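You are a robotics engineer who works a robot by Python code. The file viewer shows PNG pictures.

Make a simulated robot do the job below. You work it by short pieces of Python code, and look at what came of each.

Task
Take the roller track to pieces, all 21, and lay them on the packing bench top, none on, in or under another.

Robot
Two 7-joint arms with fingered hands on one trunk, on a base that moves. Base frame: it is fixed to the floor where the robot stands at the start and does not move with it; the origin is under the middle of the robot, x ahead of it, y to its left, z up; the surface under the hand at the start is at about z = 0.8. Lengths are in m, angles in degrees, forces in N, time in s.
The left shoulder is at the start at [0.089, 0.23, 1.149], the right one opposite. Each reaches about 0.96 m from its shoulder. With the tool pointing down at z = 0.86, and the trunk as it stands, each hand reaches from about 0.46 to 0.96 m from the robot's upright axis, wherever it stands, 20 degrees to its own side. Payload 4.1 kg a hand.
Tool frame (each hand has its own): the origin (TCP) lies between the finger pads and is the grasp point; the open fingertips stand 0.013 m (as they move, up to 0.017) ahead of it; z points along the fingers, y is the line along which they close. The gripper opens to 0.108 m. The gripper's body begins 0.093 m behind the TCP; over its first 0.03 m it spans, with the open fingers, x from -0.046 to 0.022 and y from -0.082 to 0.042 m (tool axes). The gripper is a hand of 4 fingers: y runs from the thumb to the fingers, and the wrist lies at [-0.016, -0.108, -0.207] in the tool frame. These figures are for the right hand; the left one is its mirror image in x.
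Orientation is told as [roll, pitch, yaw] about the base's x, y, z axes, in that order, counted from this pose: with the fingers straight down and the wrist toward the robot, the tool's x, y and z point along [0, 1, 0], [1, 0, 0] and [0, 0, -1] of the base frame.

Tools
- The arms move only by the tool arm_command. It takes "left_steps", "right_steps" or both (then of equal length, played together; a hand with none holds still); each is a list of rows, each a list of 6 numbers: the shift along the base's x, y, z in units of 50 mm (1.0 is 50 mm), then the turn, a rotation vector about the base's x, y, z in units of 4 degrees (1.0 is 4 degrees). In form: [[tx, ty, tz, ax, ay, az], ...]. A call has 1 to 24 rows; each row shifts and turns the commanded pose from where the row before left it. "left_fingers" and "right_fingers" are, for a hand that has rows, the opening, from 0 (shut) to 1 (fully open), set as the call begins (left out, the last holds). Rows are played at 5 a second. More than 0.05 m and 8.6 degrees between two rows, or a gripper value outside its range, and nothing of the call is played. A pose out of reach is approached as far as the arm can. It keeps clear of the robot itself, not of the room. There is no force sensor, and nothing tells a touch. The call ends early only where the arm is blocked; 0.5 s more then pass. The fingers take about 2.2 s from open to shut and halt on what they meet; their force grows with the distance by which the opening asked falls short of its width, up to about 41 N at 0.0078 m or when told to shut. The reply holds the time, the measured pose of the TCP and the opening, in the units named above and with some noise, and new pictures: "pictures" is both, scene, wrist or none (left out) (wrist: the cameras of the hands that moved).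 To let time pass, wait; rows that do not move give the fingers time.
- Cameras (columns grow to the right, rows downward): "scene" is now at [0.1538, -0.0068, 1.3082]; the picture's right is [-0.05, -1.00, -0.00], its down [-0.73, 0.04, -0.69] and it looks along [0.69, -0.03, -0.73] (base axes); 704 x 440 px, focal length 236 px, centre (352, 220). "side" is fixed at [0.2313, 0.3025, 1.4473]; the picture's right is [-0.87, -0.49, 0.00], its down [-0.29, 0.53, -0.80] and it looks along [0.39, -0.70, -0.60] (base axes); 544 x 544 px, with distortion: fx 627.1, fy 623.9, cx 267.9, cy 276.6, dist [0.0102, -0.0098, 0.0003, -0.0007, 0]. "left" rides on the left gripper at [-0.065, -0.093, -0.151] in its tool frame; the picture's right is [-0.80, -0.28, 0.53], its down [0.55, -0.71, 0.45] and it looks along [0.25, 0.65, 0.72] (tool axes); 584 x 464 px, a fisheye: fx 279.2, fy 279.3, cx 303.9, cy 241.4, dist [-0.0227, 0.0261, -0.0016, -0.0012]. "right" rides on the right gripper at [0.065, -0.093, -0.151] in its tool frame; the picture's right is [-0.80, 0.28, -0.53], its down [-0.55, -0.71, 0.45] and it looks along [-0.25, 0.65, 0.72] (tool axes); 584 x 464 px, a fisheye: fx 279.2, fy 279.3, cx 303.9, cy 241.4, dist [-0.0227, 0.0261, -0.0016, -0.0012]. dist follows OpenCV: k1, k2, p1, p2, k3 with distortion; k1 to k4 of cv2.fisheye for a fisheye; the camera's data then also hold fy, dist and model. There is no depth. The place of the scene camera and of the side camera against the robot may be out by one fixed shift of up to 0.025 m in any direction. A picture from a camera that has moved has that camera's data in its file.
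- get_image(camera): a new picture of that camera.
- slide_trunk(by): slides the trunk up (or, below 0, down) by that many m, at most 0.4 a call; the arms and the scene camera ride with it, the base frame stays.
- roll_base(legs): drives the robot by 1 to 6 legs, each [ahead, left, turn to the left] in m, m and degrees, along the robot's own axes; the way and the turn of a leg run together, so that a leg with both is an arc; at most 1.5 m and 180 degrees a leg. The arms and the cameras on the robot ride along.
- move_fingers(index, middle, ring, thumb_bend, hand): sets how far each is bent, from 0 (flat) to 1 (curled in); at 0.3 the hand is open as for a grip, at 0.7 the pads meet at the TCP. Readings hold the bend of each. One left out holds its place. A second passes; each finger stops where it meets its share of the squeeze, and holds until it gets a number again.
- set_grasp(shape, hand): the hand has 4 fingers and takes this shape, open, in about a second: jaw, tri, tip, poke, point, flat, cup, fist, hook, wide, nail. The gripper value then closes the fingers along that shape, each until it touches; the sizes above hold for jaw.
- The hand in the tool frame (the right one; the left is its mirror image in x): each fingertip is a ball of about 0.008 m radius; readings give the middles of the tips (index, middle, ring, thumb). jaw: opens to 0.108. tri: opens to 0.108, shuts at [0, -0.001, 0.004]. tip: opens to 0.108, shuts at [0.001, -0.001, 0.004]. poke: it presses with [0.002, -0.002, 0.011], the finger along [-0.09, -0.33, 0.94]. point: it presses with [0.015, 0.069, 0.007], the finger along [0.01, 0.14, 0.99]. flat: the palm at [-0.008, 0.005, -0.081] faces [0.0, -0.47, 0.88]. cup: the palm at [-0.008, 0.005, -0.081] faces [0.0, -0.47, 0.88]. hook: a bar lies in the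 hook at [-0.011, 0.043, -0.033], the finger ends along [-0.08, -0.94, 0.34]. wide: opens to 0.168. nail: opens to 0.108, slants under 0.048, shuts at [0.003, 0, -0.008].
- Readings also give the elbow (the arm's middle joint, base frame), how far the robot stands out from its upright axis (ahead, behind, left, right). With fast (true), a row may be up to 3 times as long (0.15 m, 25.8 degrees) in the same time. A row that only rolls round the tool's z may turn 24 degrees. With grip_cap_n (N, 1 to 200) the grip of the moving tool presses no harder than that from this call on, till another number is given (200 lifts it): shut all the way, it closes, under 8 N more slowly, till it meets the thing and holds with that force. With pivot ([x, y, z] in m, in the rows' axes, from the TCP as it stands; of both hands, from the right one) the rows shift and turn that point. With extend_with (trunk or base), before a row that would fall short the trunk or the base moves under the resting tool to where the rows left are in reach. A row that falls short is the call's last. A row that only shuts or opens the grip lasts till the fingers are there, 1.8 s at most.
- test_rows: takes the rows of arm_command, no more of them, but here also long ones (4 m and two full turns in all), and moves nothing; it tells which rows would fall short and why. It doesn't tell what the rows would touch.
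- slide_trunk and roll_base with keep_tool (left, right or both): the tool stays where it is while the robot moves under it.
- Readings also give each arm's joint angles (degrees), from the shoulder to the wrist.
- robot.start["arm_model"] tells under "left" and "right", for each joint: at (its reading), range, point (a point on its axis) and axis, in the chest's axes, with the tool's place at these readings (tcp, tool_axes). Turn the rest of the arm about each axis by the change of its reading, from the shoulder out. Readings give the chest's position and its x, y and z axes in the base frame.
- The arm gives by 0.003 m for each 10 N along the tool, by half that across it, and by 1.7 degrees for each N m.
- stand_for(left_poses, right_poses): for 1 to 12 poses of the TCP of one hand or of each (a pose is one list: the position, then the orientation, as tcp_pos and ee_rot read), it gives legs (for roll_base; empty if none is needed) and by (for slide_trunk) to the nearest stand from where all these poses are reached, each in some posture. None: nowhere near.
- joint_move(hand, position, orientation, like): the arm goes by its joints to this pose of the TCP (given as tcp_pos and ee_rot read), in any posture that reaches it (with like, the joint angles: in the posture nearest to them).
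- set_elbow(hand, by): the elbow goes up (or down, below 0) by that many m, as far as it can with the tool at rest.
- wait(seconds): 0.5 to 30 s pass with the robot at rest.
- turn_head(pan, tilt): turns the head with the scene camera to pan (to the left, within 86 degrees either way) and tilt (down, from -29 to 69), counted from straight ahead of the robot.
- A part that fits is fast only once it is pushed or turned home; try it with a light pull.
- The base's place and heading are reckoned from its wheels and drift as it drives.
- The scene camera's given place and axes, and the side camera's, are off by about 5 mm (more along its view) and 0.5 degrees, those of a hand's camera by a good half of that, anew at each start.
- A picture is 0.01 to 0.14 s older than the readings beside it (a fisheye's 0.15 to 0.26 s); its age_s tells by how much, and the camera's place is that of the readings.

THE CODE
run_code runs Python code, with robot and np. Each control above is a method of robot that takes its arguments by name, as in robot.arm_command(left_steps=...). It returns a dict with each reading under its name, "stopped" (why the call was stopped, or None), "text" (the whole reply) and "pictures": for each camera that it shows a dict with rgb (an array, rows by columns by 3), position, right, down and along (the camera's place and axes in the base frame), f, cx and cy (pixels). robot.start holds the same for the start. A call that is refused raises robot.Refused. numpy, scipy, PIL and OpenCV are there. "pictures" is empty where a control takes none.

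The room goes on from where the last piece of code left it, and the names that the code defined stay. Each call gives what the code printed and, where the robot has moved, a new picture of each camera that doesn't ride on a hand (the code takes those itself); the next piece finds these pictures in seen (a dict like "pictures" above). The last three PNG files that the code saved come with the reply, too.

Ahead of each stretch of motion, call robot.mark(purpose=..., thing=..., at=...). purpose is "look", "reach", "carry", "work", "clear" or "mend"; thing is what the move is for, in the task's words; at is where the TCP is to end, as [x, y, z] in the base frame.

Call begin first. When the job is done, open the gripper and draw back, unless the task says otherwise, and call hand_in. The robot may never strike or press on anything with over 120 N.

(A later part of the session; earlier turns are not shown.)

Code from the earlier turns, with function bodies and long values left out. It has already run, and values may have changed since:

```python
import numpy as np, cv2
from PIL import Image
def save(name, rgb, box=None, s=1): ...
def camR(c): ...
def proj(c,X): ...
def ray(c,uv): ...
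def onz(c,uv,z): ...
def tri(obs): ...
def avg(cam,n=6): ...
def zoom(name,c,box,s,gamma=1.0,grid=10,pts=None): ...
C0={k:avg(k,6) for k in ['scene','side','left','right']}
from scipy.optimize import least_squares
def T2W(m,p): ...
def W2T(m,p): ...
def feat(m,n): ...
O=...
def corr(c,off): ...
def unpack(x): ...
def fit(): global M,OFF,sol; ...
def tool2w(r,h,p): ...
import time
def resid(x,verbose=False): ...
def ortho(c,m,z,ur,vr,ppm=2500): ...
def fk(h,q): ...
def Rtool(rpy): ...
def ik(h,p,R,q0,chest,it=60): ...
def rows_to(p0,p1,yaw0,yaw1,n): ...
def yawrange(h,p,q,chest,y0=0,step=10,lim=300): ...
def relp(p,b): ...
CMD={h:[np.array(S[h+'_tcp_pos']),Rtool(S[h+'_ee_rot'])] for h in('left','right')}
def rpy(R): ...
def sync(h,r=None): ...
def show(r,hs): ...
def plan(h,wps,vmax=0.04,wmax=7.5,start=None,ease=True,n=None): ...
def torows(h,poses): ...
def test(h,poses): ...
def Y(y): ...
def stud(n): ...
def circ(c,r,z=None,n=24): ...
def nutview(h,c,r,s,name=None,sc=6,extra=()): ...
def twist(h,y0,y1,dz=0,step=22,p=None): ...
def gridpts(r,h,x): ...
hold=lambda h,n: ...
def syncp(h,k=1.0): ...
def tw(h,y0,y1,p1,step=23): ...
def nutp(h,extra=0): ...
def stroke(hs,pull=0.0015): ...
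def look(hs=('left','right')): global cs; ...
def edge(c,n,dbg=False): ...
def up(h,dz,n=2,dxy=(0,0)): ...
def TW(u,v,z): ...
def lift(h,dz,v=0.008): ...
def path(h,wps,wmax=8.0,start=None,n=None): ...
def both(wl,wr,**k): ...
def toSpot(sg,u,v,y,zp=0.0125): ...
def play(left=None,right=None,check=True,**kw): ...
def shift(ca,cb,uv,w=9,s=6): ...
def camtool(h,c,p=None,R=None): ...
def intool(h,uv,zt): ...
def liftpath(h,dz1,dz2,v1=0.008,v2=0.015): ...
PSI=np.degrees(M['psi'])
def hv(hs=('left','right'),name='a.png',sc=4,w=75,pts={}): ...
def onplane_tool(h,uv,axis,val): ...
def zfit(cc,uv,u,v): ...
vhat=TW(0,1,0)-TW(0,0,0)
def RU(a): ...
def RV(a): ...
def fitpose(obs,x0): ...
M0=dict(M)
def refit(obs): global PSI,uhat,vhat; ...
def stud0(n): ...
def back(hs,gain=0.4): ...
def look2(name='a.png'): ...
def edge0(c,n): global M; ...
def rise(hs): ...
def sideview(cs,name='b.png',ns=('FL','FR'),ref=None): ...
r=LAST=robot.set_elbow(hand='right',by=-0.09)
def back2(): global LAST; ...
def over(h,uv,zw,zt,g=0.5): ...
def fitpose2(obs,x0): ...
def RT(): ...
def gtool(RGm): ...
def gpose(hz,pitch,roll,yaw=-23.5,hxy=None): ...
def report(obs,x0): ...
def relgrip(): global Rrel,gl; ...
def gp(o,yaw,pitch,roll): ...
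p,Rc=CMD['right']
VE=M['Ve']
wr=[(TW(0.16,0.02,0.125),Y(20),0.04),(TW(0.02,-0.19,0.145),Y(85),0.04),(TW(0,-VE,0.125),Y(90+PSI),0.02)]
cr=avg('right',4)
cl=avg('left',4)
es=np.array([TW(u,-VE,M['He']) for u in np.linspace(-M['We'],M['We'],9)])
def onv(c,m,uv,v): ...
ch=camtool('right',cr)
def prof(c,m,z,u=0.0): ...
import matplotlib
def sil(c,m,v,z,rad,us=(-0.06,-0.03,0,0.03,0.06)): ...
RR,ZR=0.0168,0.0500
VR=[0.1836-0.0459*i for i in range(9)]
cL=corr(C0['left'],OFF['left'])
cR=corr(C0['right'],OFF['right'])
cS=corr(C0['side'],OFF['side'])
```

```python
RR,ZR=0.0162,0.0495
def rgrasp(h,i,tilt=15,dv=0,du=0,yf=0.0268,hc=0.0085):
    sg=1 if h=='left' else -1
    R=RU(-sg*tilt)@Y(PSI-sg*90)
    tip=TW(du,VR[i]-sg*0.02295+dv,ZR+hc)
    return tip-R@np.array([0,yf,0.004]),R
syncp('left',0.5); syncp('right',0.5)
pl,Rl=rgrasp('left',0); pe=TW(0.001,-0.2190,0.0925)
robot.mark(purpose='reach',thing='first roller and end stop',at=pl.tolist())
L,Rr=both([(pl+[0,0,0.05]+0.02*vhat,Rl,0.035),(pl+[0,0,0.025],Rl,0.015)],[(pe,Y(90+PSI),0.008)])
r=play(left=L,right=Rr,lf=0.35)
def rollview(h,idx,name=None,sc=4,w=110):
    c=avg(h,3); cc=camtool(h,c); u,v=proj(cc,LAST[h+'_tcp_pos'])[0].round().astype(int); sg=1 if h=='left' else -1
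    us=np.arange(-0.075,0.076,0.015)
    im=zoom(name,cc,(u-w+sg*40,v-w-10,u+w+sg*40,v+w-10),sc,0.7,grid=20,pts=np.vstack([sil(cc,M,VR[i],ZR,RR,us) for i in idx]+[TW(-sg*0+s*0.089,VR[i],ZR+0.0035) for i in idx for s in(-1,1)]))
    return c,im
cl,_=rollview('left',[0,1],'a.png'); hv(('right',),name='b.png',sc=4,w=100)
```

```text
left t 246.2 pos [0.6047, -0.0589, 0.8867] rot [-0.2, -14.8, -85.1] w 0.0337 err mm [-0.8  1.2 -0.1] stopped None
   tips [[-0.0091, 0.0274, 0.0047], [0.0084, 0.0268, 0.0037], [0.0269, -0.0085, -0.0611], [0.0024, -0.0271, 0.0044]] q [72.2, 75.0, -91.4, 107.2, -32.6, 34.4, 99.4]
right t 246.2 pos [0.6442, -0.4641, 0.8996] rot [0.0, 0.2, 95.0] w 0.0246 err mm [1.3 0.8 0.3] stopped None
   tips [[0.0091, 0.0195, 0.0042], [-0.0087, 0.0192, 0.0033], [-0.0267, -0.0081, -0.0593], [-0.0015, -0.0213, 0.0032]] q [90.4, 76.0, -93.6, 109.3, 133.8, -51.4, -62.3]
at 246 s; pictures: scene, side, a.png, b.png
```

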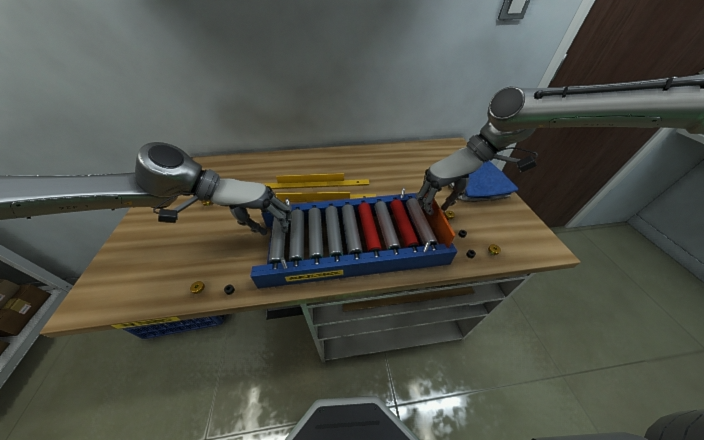

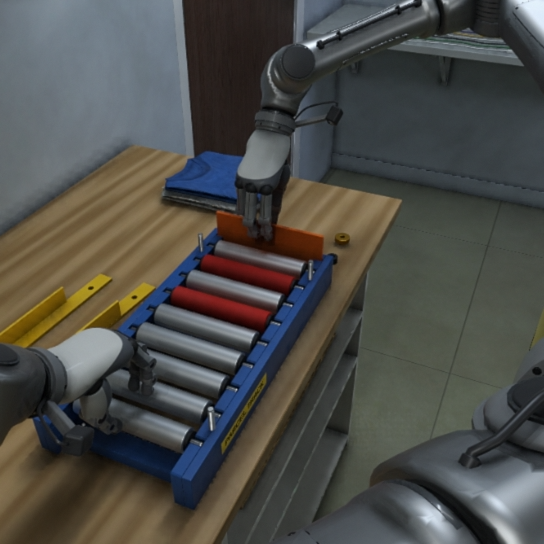

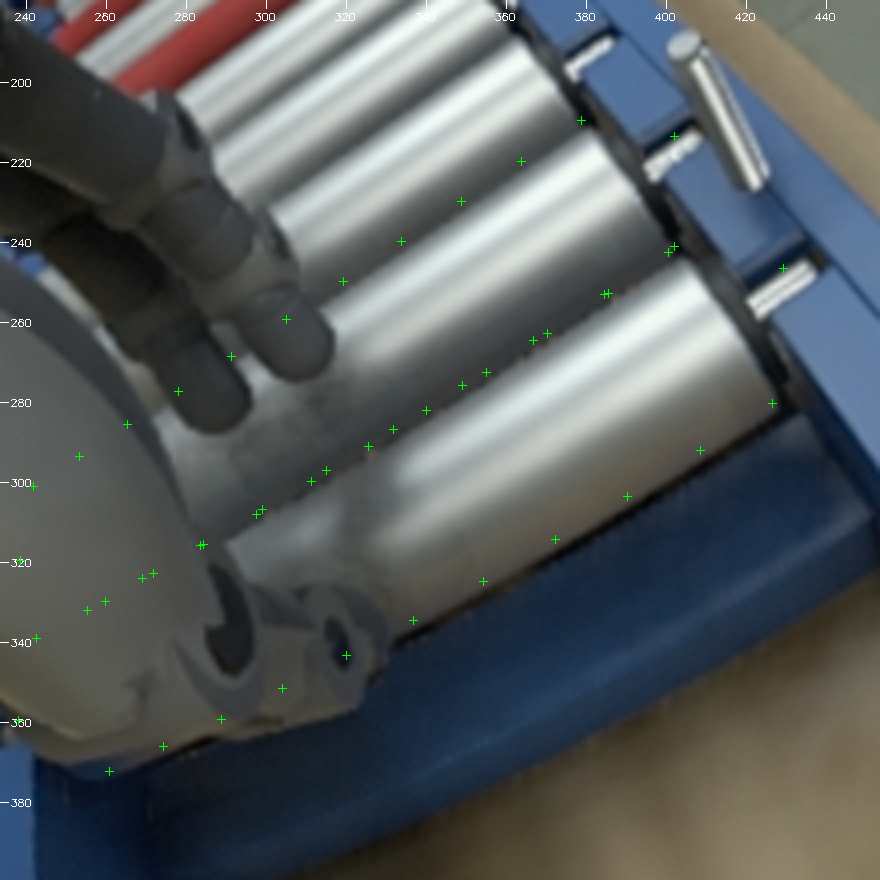

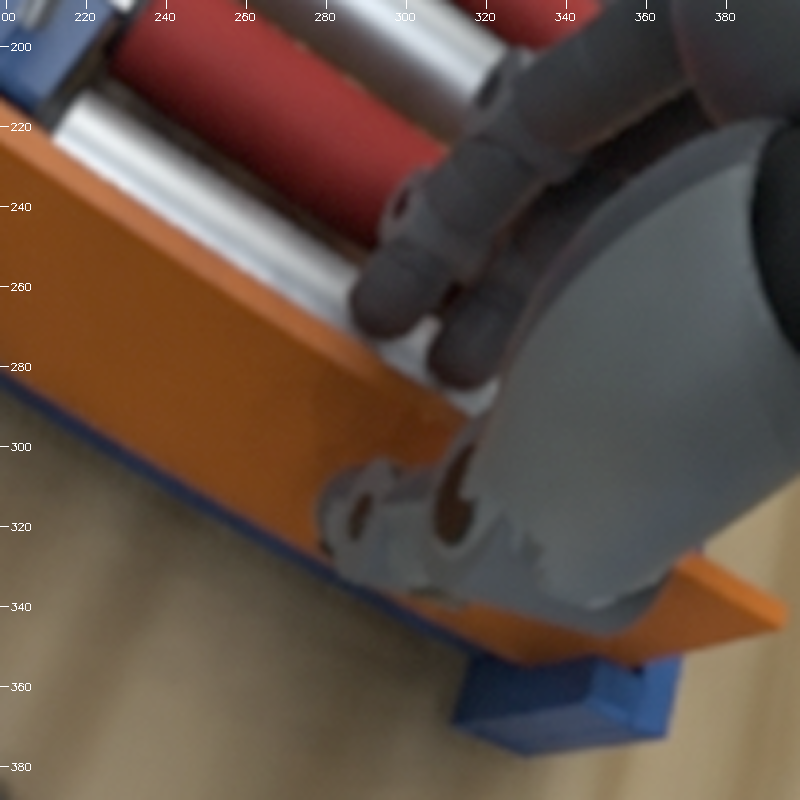

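```python
pl=pl+0.0007*vhat
r=play(left=path('left',[(pl,Rl,0.009)]))
hv(('left',),name='b.png',sc=5,w=80)
r=play(left=hold('left',1),right=hold('right',1),lf=0,rf=0,grip_cap_n=20)
hv(sc=4,w=75)
```

```text
left t 247.4 pos [0.6042, -0.0596, 0.8608] rot [-0.2, -14.9, -85.1] w 0.0337 err mm [-1.2 -0.2 -1. ] stopped None
   tips [[-0.0091, 0.0274, 0.0047], [0.0084, 0.0268, 0.0037], [0.0269, -0.0085, -0.0611], [0.0024, -0.0271, 0.0044]] q [69.3, 73.6, -91.4, 106.1, -32.7, 33.2, 96.9]
left t 250.1 pos [0.6048, -0.0614, 0.8604] rot [-0.2, -14.9, -85.0] w 0.0247 err mm [-0.6 -2.  -1.4] stopped None
   tips [[-0.0093, 0.0224, 0.005], [0.0103, 0.0232, 0.0041], [0.0269, -0.0045, -0.072], [0.0013, -0.0179, 0.0026]] q [69.4, 73.5, -91.4, 106.1, -32.7, 33.1, 97.1]
right t 250.1 pos [0.6434, -0.4647, 0.899] rot [0.0, 0.1, 95.1] w 0.0 err mm [ 0.5  0.2 -0.3] stopped None
   tips [[0.009, 0.0057, 0.0039], [-0.0074, 0.0056, 0.0049], [-0.027, -0.0044, -0.0712], [0.0003, -0.0113, 0.0033]] q [90.4, 76.2, -93.5, 109.4, 133.9, -51.4, -62.5]
at 250 s; pictures: scene, side, b.png, a.png
```

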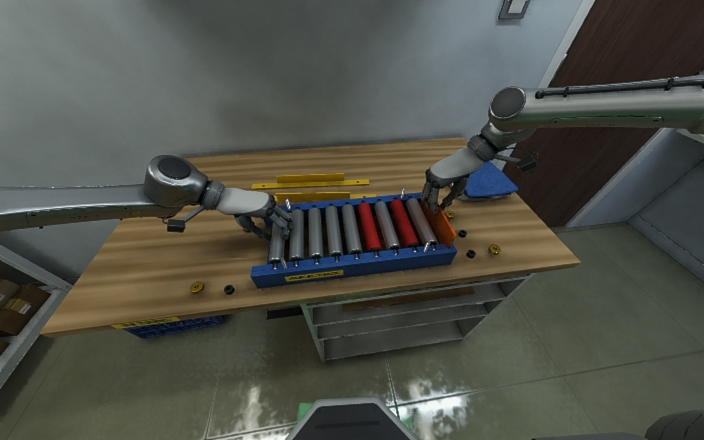

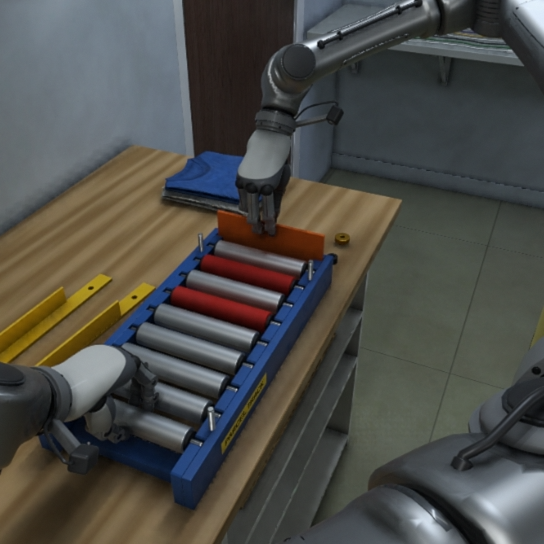

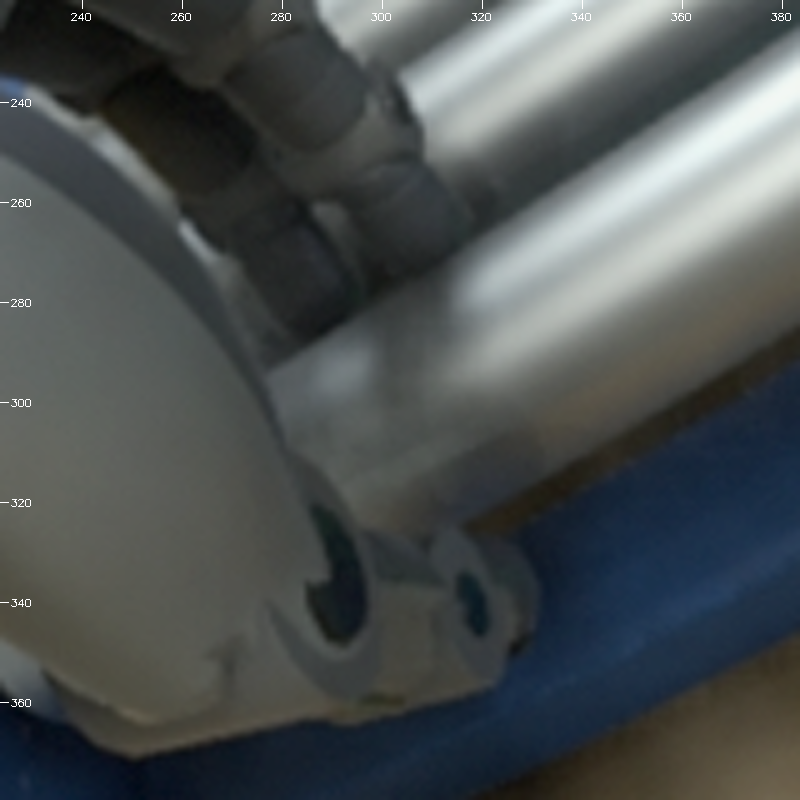

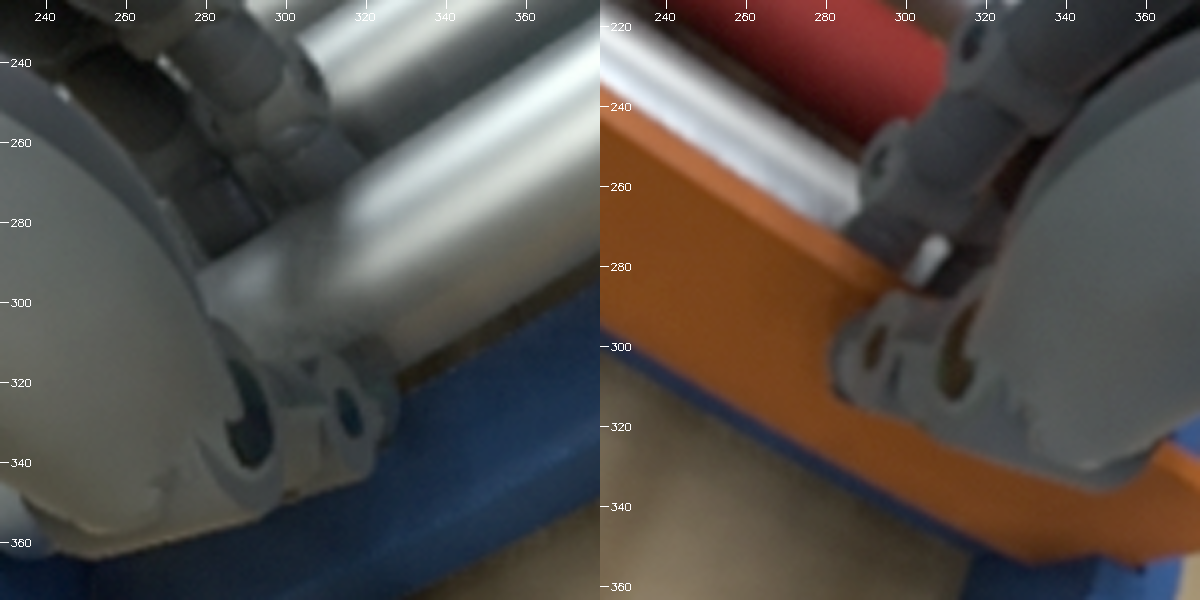

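```python
robot.mark(purpose='carry',thing='first roller and end stop',at=TW(0.05,0.57,0.02).tolist())
L,Rr=both([(pl+[0,0,0.045],Rl,0.008)],[(pe+[0,0,0.045],Y(90+PSI),0.008)])
r=play(left=L,right=Rr)
hv(sc=2,w=150); cs=avg('side',3); zoom('b.png',cs,(20,170,360,520),3,0.7,grid=20)
```

```text
left t 252.0 pos [0.605, -0.0589, 0.9072] rot [-0.2, -14.8, -85.1] w 0.024 err mm [-0.4  0.5  0.4] stopped None
   tips [[-0.0101, 0.0219, 0.0047], [0.0091, 0.0215, 0.0045], [0.0269, -0.0045, -0.072], [0.0006, -0.0187, 0.0026]] q [74.0, 76.1, -91.1, 107.9, -32.6, 35.6, 101.3]
right t 252.0 pos [0.6431, -0.4674, 0.9461] rot [0.0, 0.2, 95.1] w 0.0 err mm [ 0.2 -2.5  1.8] stopped None
   tips [[0.008, 0.0066, 0.0043], [-0.0058, 0.0052, 0.0055], [-0.027, -0.0044, -0.0712], [0.0014, -0.01, 0.0031]] q [94.2, 78.0, -91.9, 109.3, 136.2, -55.8, -60.5]
at 252 s; pictures: scene, side, a.png, b.png
```

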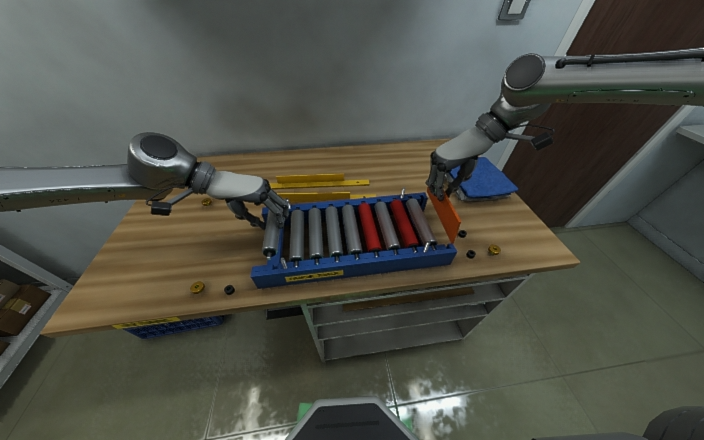

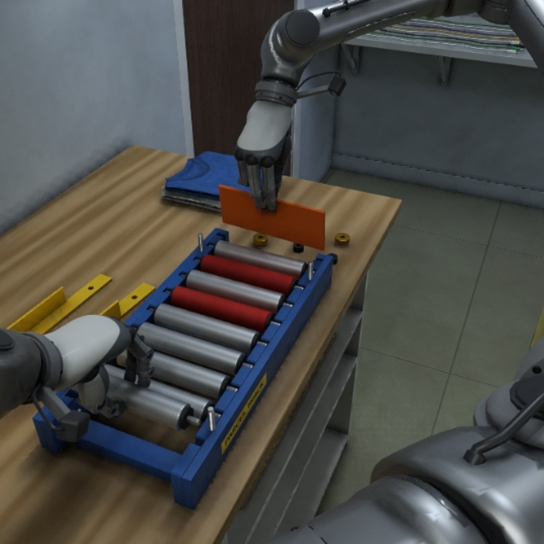

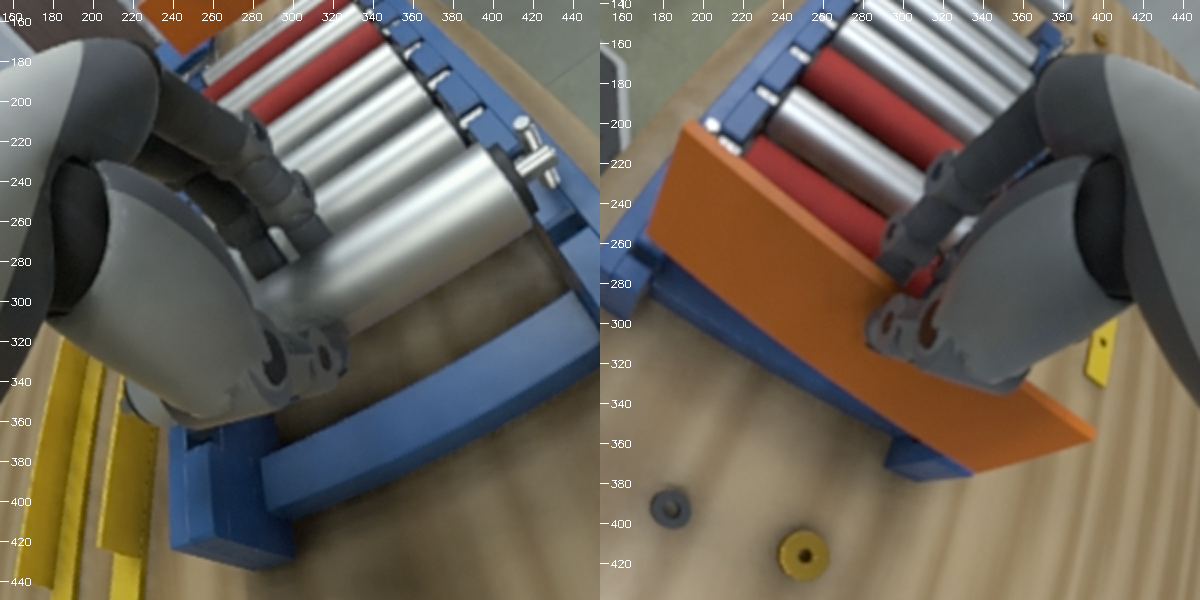

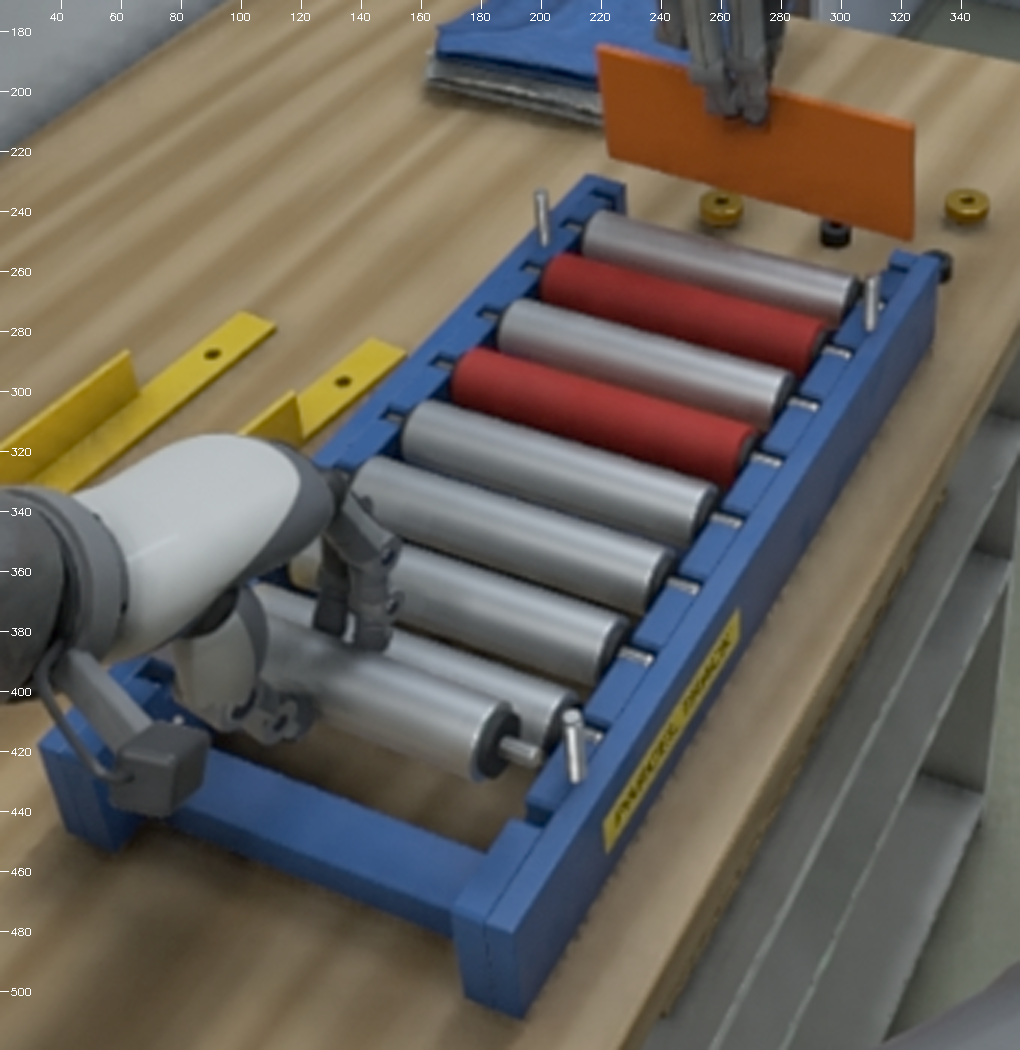

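```python
X,e=tri([(camtool('left',C0['left']),np.array((431.5,228.5))),(dict(corr(cs,OFF['side']),position=corr(cs,OFF['side'])['position']+TW(0,0,0)-T2W(M0,[0,0,0])),np.array((199,420.5)))]); print('near pin',np.round(W2T(M,X),4),e)
syncp('left',0.4); syncp('right',0.4)
UE,VEDGE,DP=-0.012,-0.515,0.0645
def epose(phi,th,up=0.0):
    R=RU(-th)@Y(90+PSI); f=np.radians(phi)
    return TW(UE,VEDGE+DP*np.sin(f),DP*np.cos(f)+0.0022*np.sin(f)+up)-R@np.array([0,-0.0015,0.004]),R
print(np.round(epose(76,54)[1][:,2],2))
Rp=RU(-4)@Y(PSI-90)
def rplace(u,v,R,dz=0): return TW(u,v,RR+dz)-R@np.array([0,0.0015,0.0055])
wl=[(TW(0.01,0.25,0.115),RU(-11)@Y(PSI-90),0.035),(rplace(0.048,0.53,Rp,0.07),Rp,0.04),(rplace(0.05,0.57,Rp,0.025),Rp,0.03),(rplace(0.05,0.57,Rp,0.0),Rp,0.008)]
wr=[(TW(-0.003,-0.29,0.14),RU(-3)@Y(90+PSI),0.03),(*epose(18,20,0.04),0.03),(*epose(18,22,0.002),0.01)]
L,Rr=both(wl,wr)
arc=path('right',[(*epose(30,30),0.008),(*epose(45,39),0.008),(*epose(60,47),0.008),(*epose(76,54),0.008)],start=Rr[-1],wmax=5)
print(test('right',Rr+arc))
r=play(left=L,right=Rr)
hv(sc=2,w=150); cs=avg('side',3); zoom('b.png',cs,(220,130,420,280),5,0.7,grid=20)
```

```text
near pin [-0.0942  0.1852  0.0909] [array([-1.8, -1.6]), array([-0.1,  1.5])]
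[ 0.07 -0.81 -0.59]
every row is in reach
left t 255.7 pos [0.6198, 0.3267, 0.8268] rot [0.2, -4.0, -85.1] w 0.0 err mm [-1.  -0.5 -1.6] stopped None
   tips [[-0.0087, 0.0087, 0.0053], [0.0115, -0.004, 0.0005], [0.0273, -0.005, -0.0711], [-0.0024, 0.0006, 0.0022]] q [59.3, 84.4, -93.2, 61.3, -23.7, 75.6, 60.8]
right t 255.7 pos [0.6536, -0.7369, 0.8748] rot [-0.4, 22.2, 94.8] w 0.0 err mm [-0.8  1.3  0.8] stopped None
   tips [[0.0089, 0.0068, 0.004], [-0.0078, 0.0046, 0.0055], [-0.027, -0.0044, -0.0712], [0.0014, -0.01, 0.0031]] q [86.7, 85.1, -99.4, 92.7, 119.9, -67.1, -79.5]
at 257 s; pictures: scene, side, a.png, b.png
```

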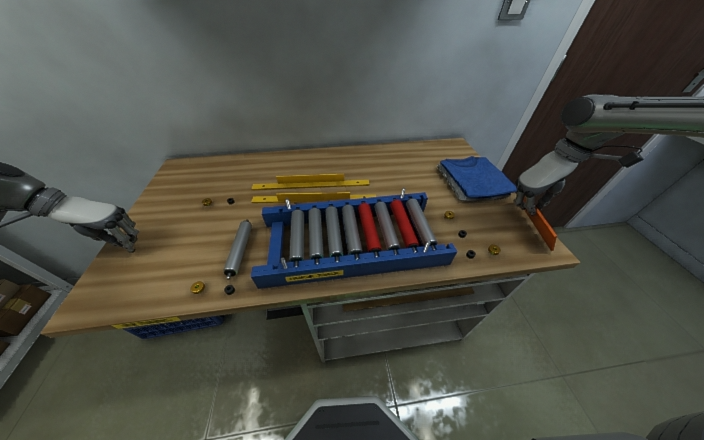

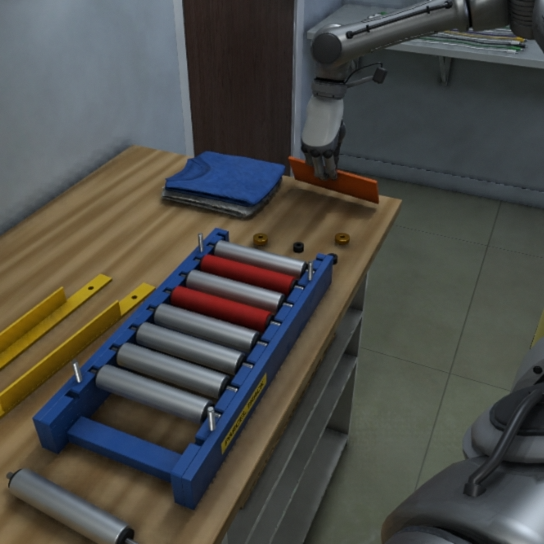

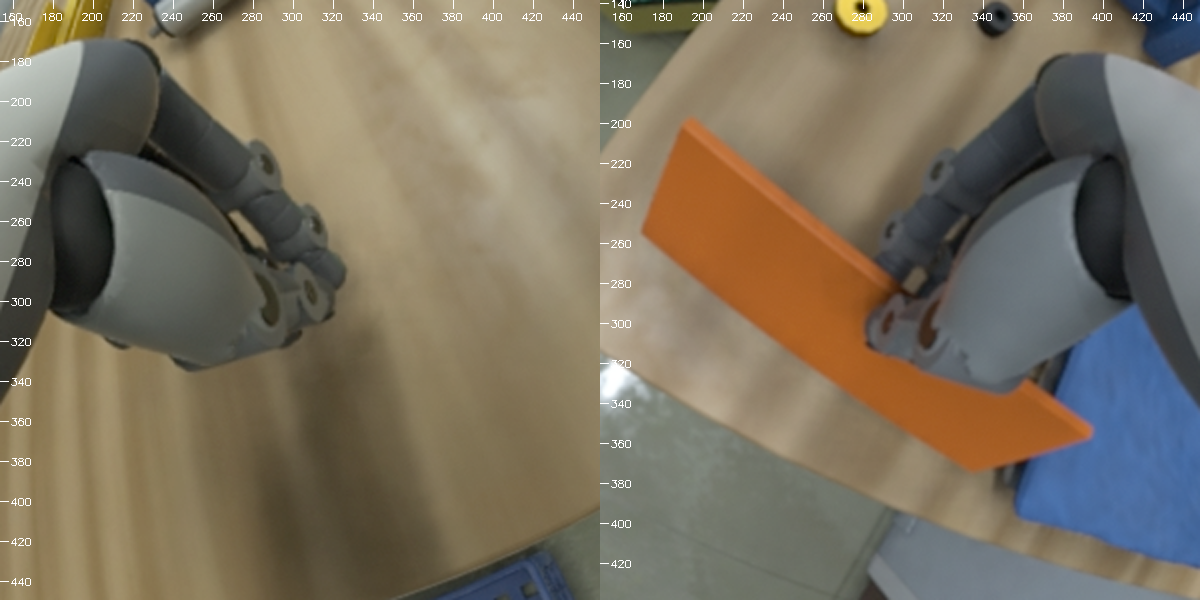

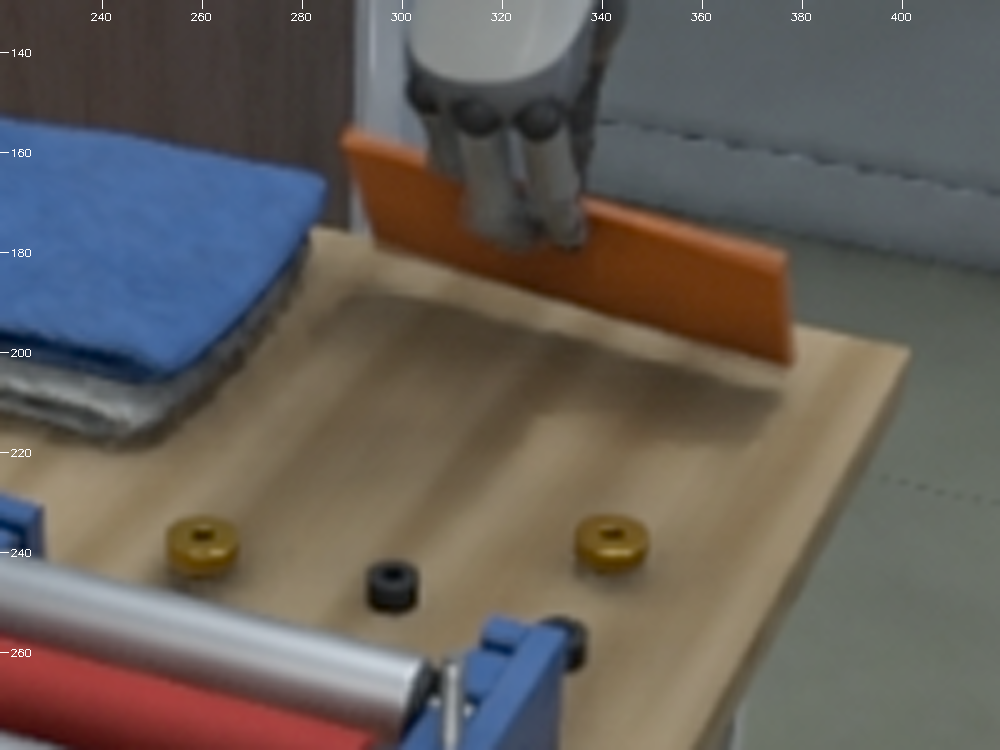

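```python
def cyl(h,ups,los,rad=RR):
    c=camtool(h,C0[h],np.zeros(3),np.eye(3))
    def res(x):
        a=np.array([1,x[2],x[3]]); a/=np.linalg.norm(a); o=np.array([0,x[0],x[1]]); out=[]
        for pts,s in((ups,1),(los,-1)):
            for uv in pts:
                d=ray(c,uv); n=np.cross(a,d); n/=np.linalg.norm(n); out.append((c['position']-o)@n*np.sign(n[1])-s*(x[4] if rad is None else rad))
        return np.array(out)*1000
    s=least_squares(res,[0,0.005,0,0]+([0.016] if rad is None else []),x_scale=0.01); return np.round(s.x*1000,1),np.round(s.fun,2)
print('gripped',cyl('left',[(378.5,232.8),(319.8,265.8),(278.5,292.5)],[(378.5,287),(328.5,317.5)]))
print('lifted',cyl('left',[(395,222),(317.5,267),(279,291)],[(417.5,261),(327.5,315)]))
csc=avg('scene',5); ce=corr(csc,OFF['scene'])
Image.fromarray(ortho(ce,M,0.012,(-.16,.32),(0.15,0.68),2000)).save('a.png')
cl=avg('left',3); zoom('b.png',cl,(180,40,480,240),4,0.7,grid=20)
for n in['rNLob','rFLib','rNRob']: print('side',n,shift(C0['side'],cs,O['side'][n]))
```

```text
gripped (array([   1.6,    6.9, -142.3, -274.5]), array([-0.42,  0.98, -0.6 ,  0.01,  0.03]))
lifted (array([   7.3,   14.2,  -67.3, -175.3]), array([-0.24,  0.68, -0.46,  0.  ,  0.02]))
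side rNLob ([0.5, -0.12], 0.98)
side rFLib ([-0.12, -0.25], 0.99)
side rNRob ([0.0, 0.38], 0.98)
at 261 s; pictures: a.png, b.png
```

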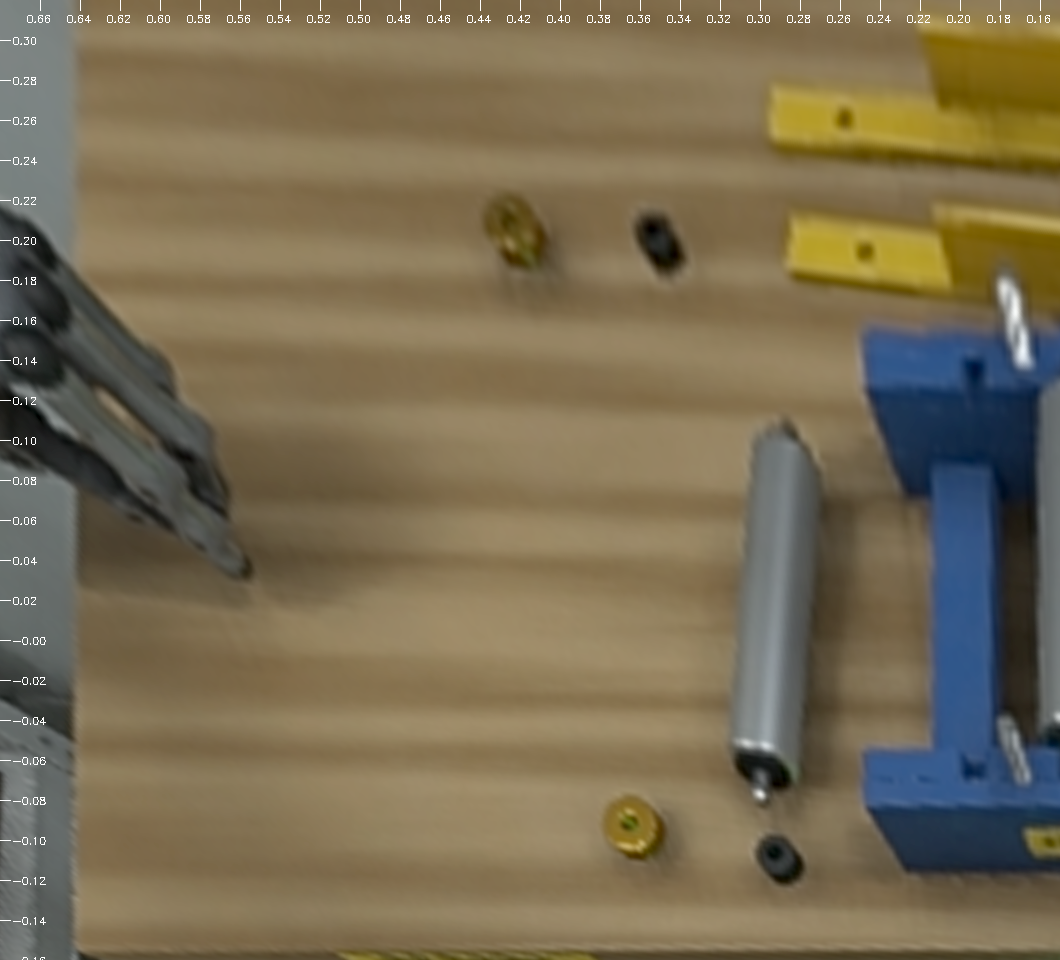

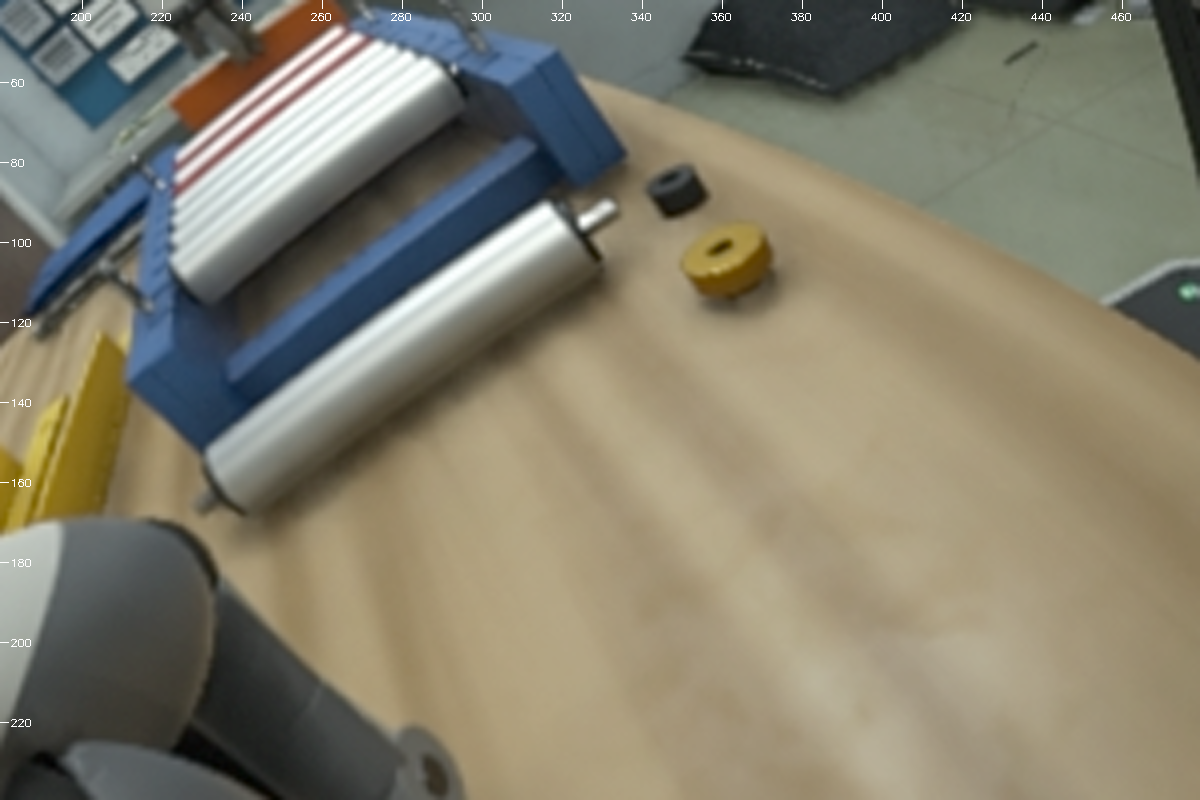

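```python
def rollpos(c,us=(-0.03,0.0,0.03,0.06),vr=(0.24,0.66)):
    cc=corr(c,OFF['scene']); vs=np.arange(vr[0],vr[1],0.0005); out=[]
    for u in us:
        p=proj(cc,T2W(M,np.stack([np.full_like(vs,u),vs,np.full_like(vs,RR)],1))).astype(np.float32)
        im=cv2.remap(c['rgb'].astype(np.float32),p[None,:,0].copy(),p[None,:,1].copy(),cv2.INTER_LINEAR)[0]
        g=(im[:,0]-im[:,2])/(im.sum(1)+1)<0.04
        e=np.flatnonzero(np.diff(np.r_[0,g,0])); out.append([round(float((vs[a]+vs[b-1])/2),4) for a,b in zip(e[::2],e[1::2]) if 50<b-a<110])
    return out
for k in range(3):
    g=robot.get_image(camera='scene'); print(g.get('clock'),rollpos(g['pictures']['scene'])); time.sleep(0.6)
```

```text
None [[0.2935], [0.2915], [0.289], [0.2865, 0.583]]
None [[0.2935], [0.2915], [0.2895], [0.2863]]
None [[0.2933], [0.2915], [0.2893], [0.2865]]
at 264 s; pictures: none, as the robot has not moved
```

```python
def cyl(h,ups,los,rad=RR,a=(1,0,0)):
    c=camtool(h,C0[h],np.zeros(3),np.eye(3)); a=np.array(a,float); a/=np.linalg.norm(a)
    def res(x):
        o=np.array([0,x[0],x[1]]); out=[]
        for pts,s in((ups,1),(los,-1)):
            for uv in pts:
                d=ray(c,uv); n=np.cross(a,d); n/=np.linalg.norm(n); n*=np.sign(n[1]); out.append((c['position']-o)@n-s*rad)
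        return np.array(out)*1000
    s=least_squares(res,[0,0.005],x_scale=0.01); return np.round(s.x*1000,1),np.round(s.fun,2)
for rad in(0.015,0.0155,0.0162):
    print(rad,'gripped',cyl('left',[(378.5,232.8),(319.8,265.8),(278.5,292.5)],[(378.5,287),(328.5,317.5)],rad),
     'before',cyl('left',[(383.5,235.3),(318.5,269.5),(277,294.5)],[(383.5,283),(317,324.5)],rad))
    print('    lifted',cyl('left',[(395,222),(317.5,267),(279,291)],[(417.5,261),(327.5,315)],rad,(1,0,-0.04)))
# diameter of the roller lying on the bench
ch=camtool('left',cl)
zoom('a.png',ch,(220,70,350,180),9,0.7,grid=10,pts=np.vstack([sil(ch,M,0.2915-0.07*u,RR,RR,(u,)) for u in np.arange(-0.06,0.1,0.02)]))
```

```text
0.015 gripped (array([-2.7,  0.4]), array([-2.01,  0.97,  0.85,  0.26, -0.07])) before (array([0.9, 8.2]), array([-3.58,  1.07,  1.9 ,  0.87, -0.25]))
    lifted (array([1.5, 4.8]), array([-1.34,  0.8 ,  0.45,  0.1 , -0.01]))
0.0155 gripped (array([0.2, 5.3]), array([-2.08,  1.01,  0.88,  0.27, -0.07])) before (array([ 3.9, 13.4]), array([-3.69,  1.1 ,  1.96,  0.9 , -0.26]))
    lifted (array([ 4.5, 10. ]), array([-1.39,  0.83,  0.47,  0.1 , -0.01]))
0.0162 gripped (array([ 4.3, 12.1]), array([-2.17,  1.05,  0.92,  0.28, -0.07])) before (array([ 8.1, 20.6]), array([-3.86,  1.15,  2.05,  0.94, -0.27]))
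    lifted (array([ 8.8, 17.2]), array([-1.45,  0.87,  0.49,  0.11, -0.01]))
at 264 s; pictures: a.png
```

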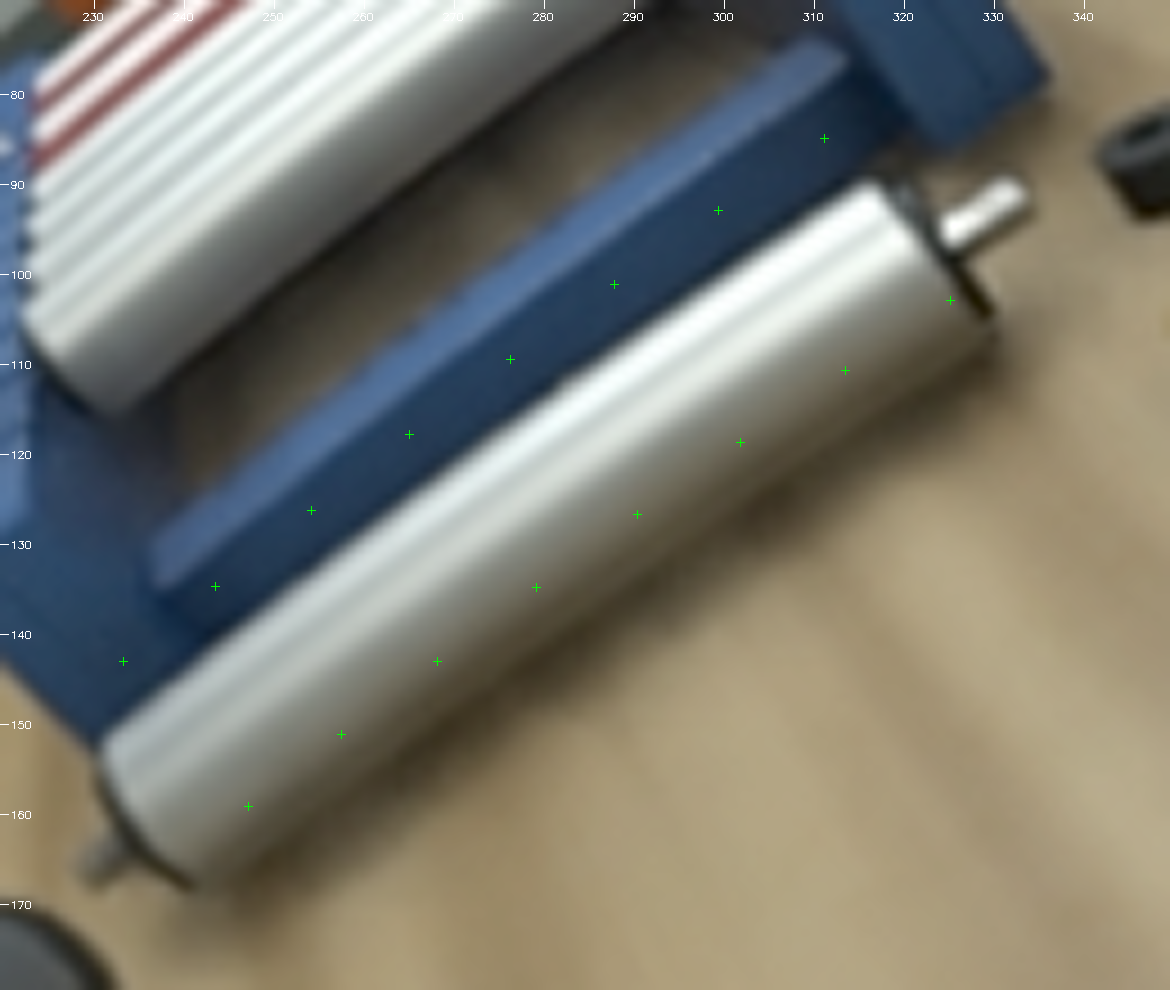

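```python
print(UE,VEDGE,DP)
c=avg('scene',3); Image.fromarray(cv2.resize(c['rgb'],None,fx=2,fy=2,interpolation=cv2.INTER_CUBIC)).save('a.png')
c2=avg('right',2); Image.fromarray(cv2.resize(c2['rgb'],None,fx=2,fy=2,interpolation=cv2.INTER_CUBIC)).save('b.png')
c3=avg('side',2); Image.fromarray(cv2.resize(c3['rgb'],None,fx=2,fy=2,interpolation=cv2.INTER_CUBIC)).save('c.png')
```

```text
-0.012 -0.515 0.0645
at 268 s; pictures: a.png, b.png, c.png
```

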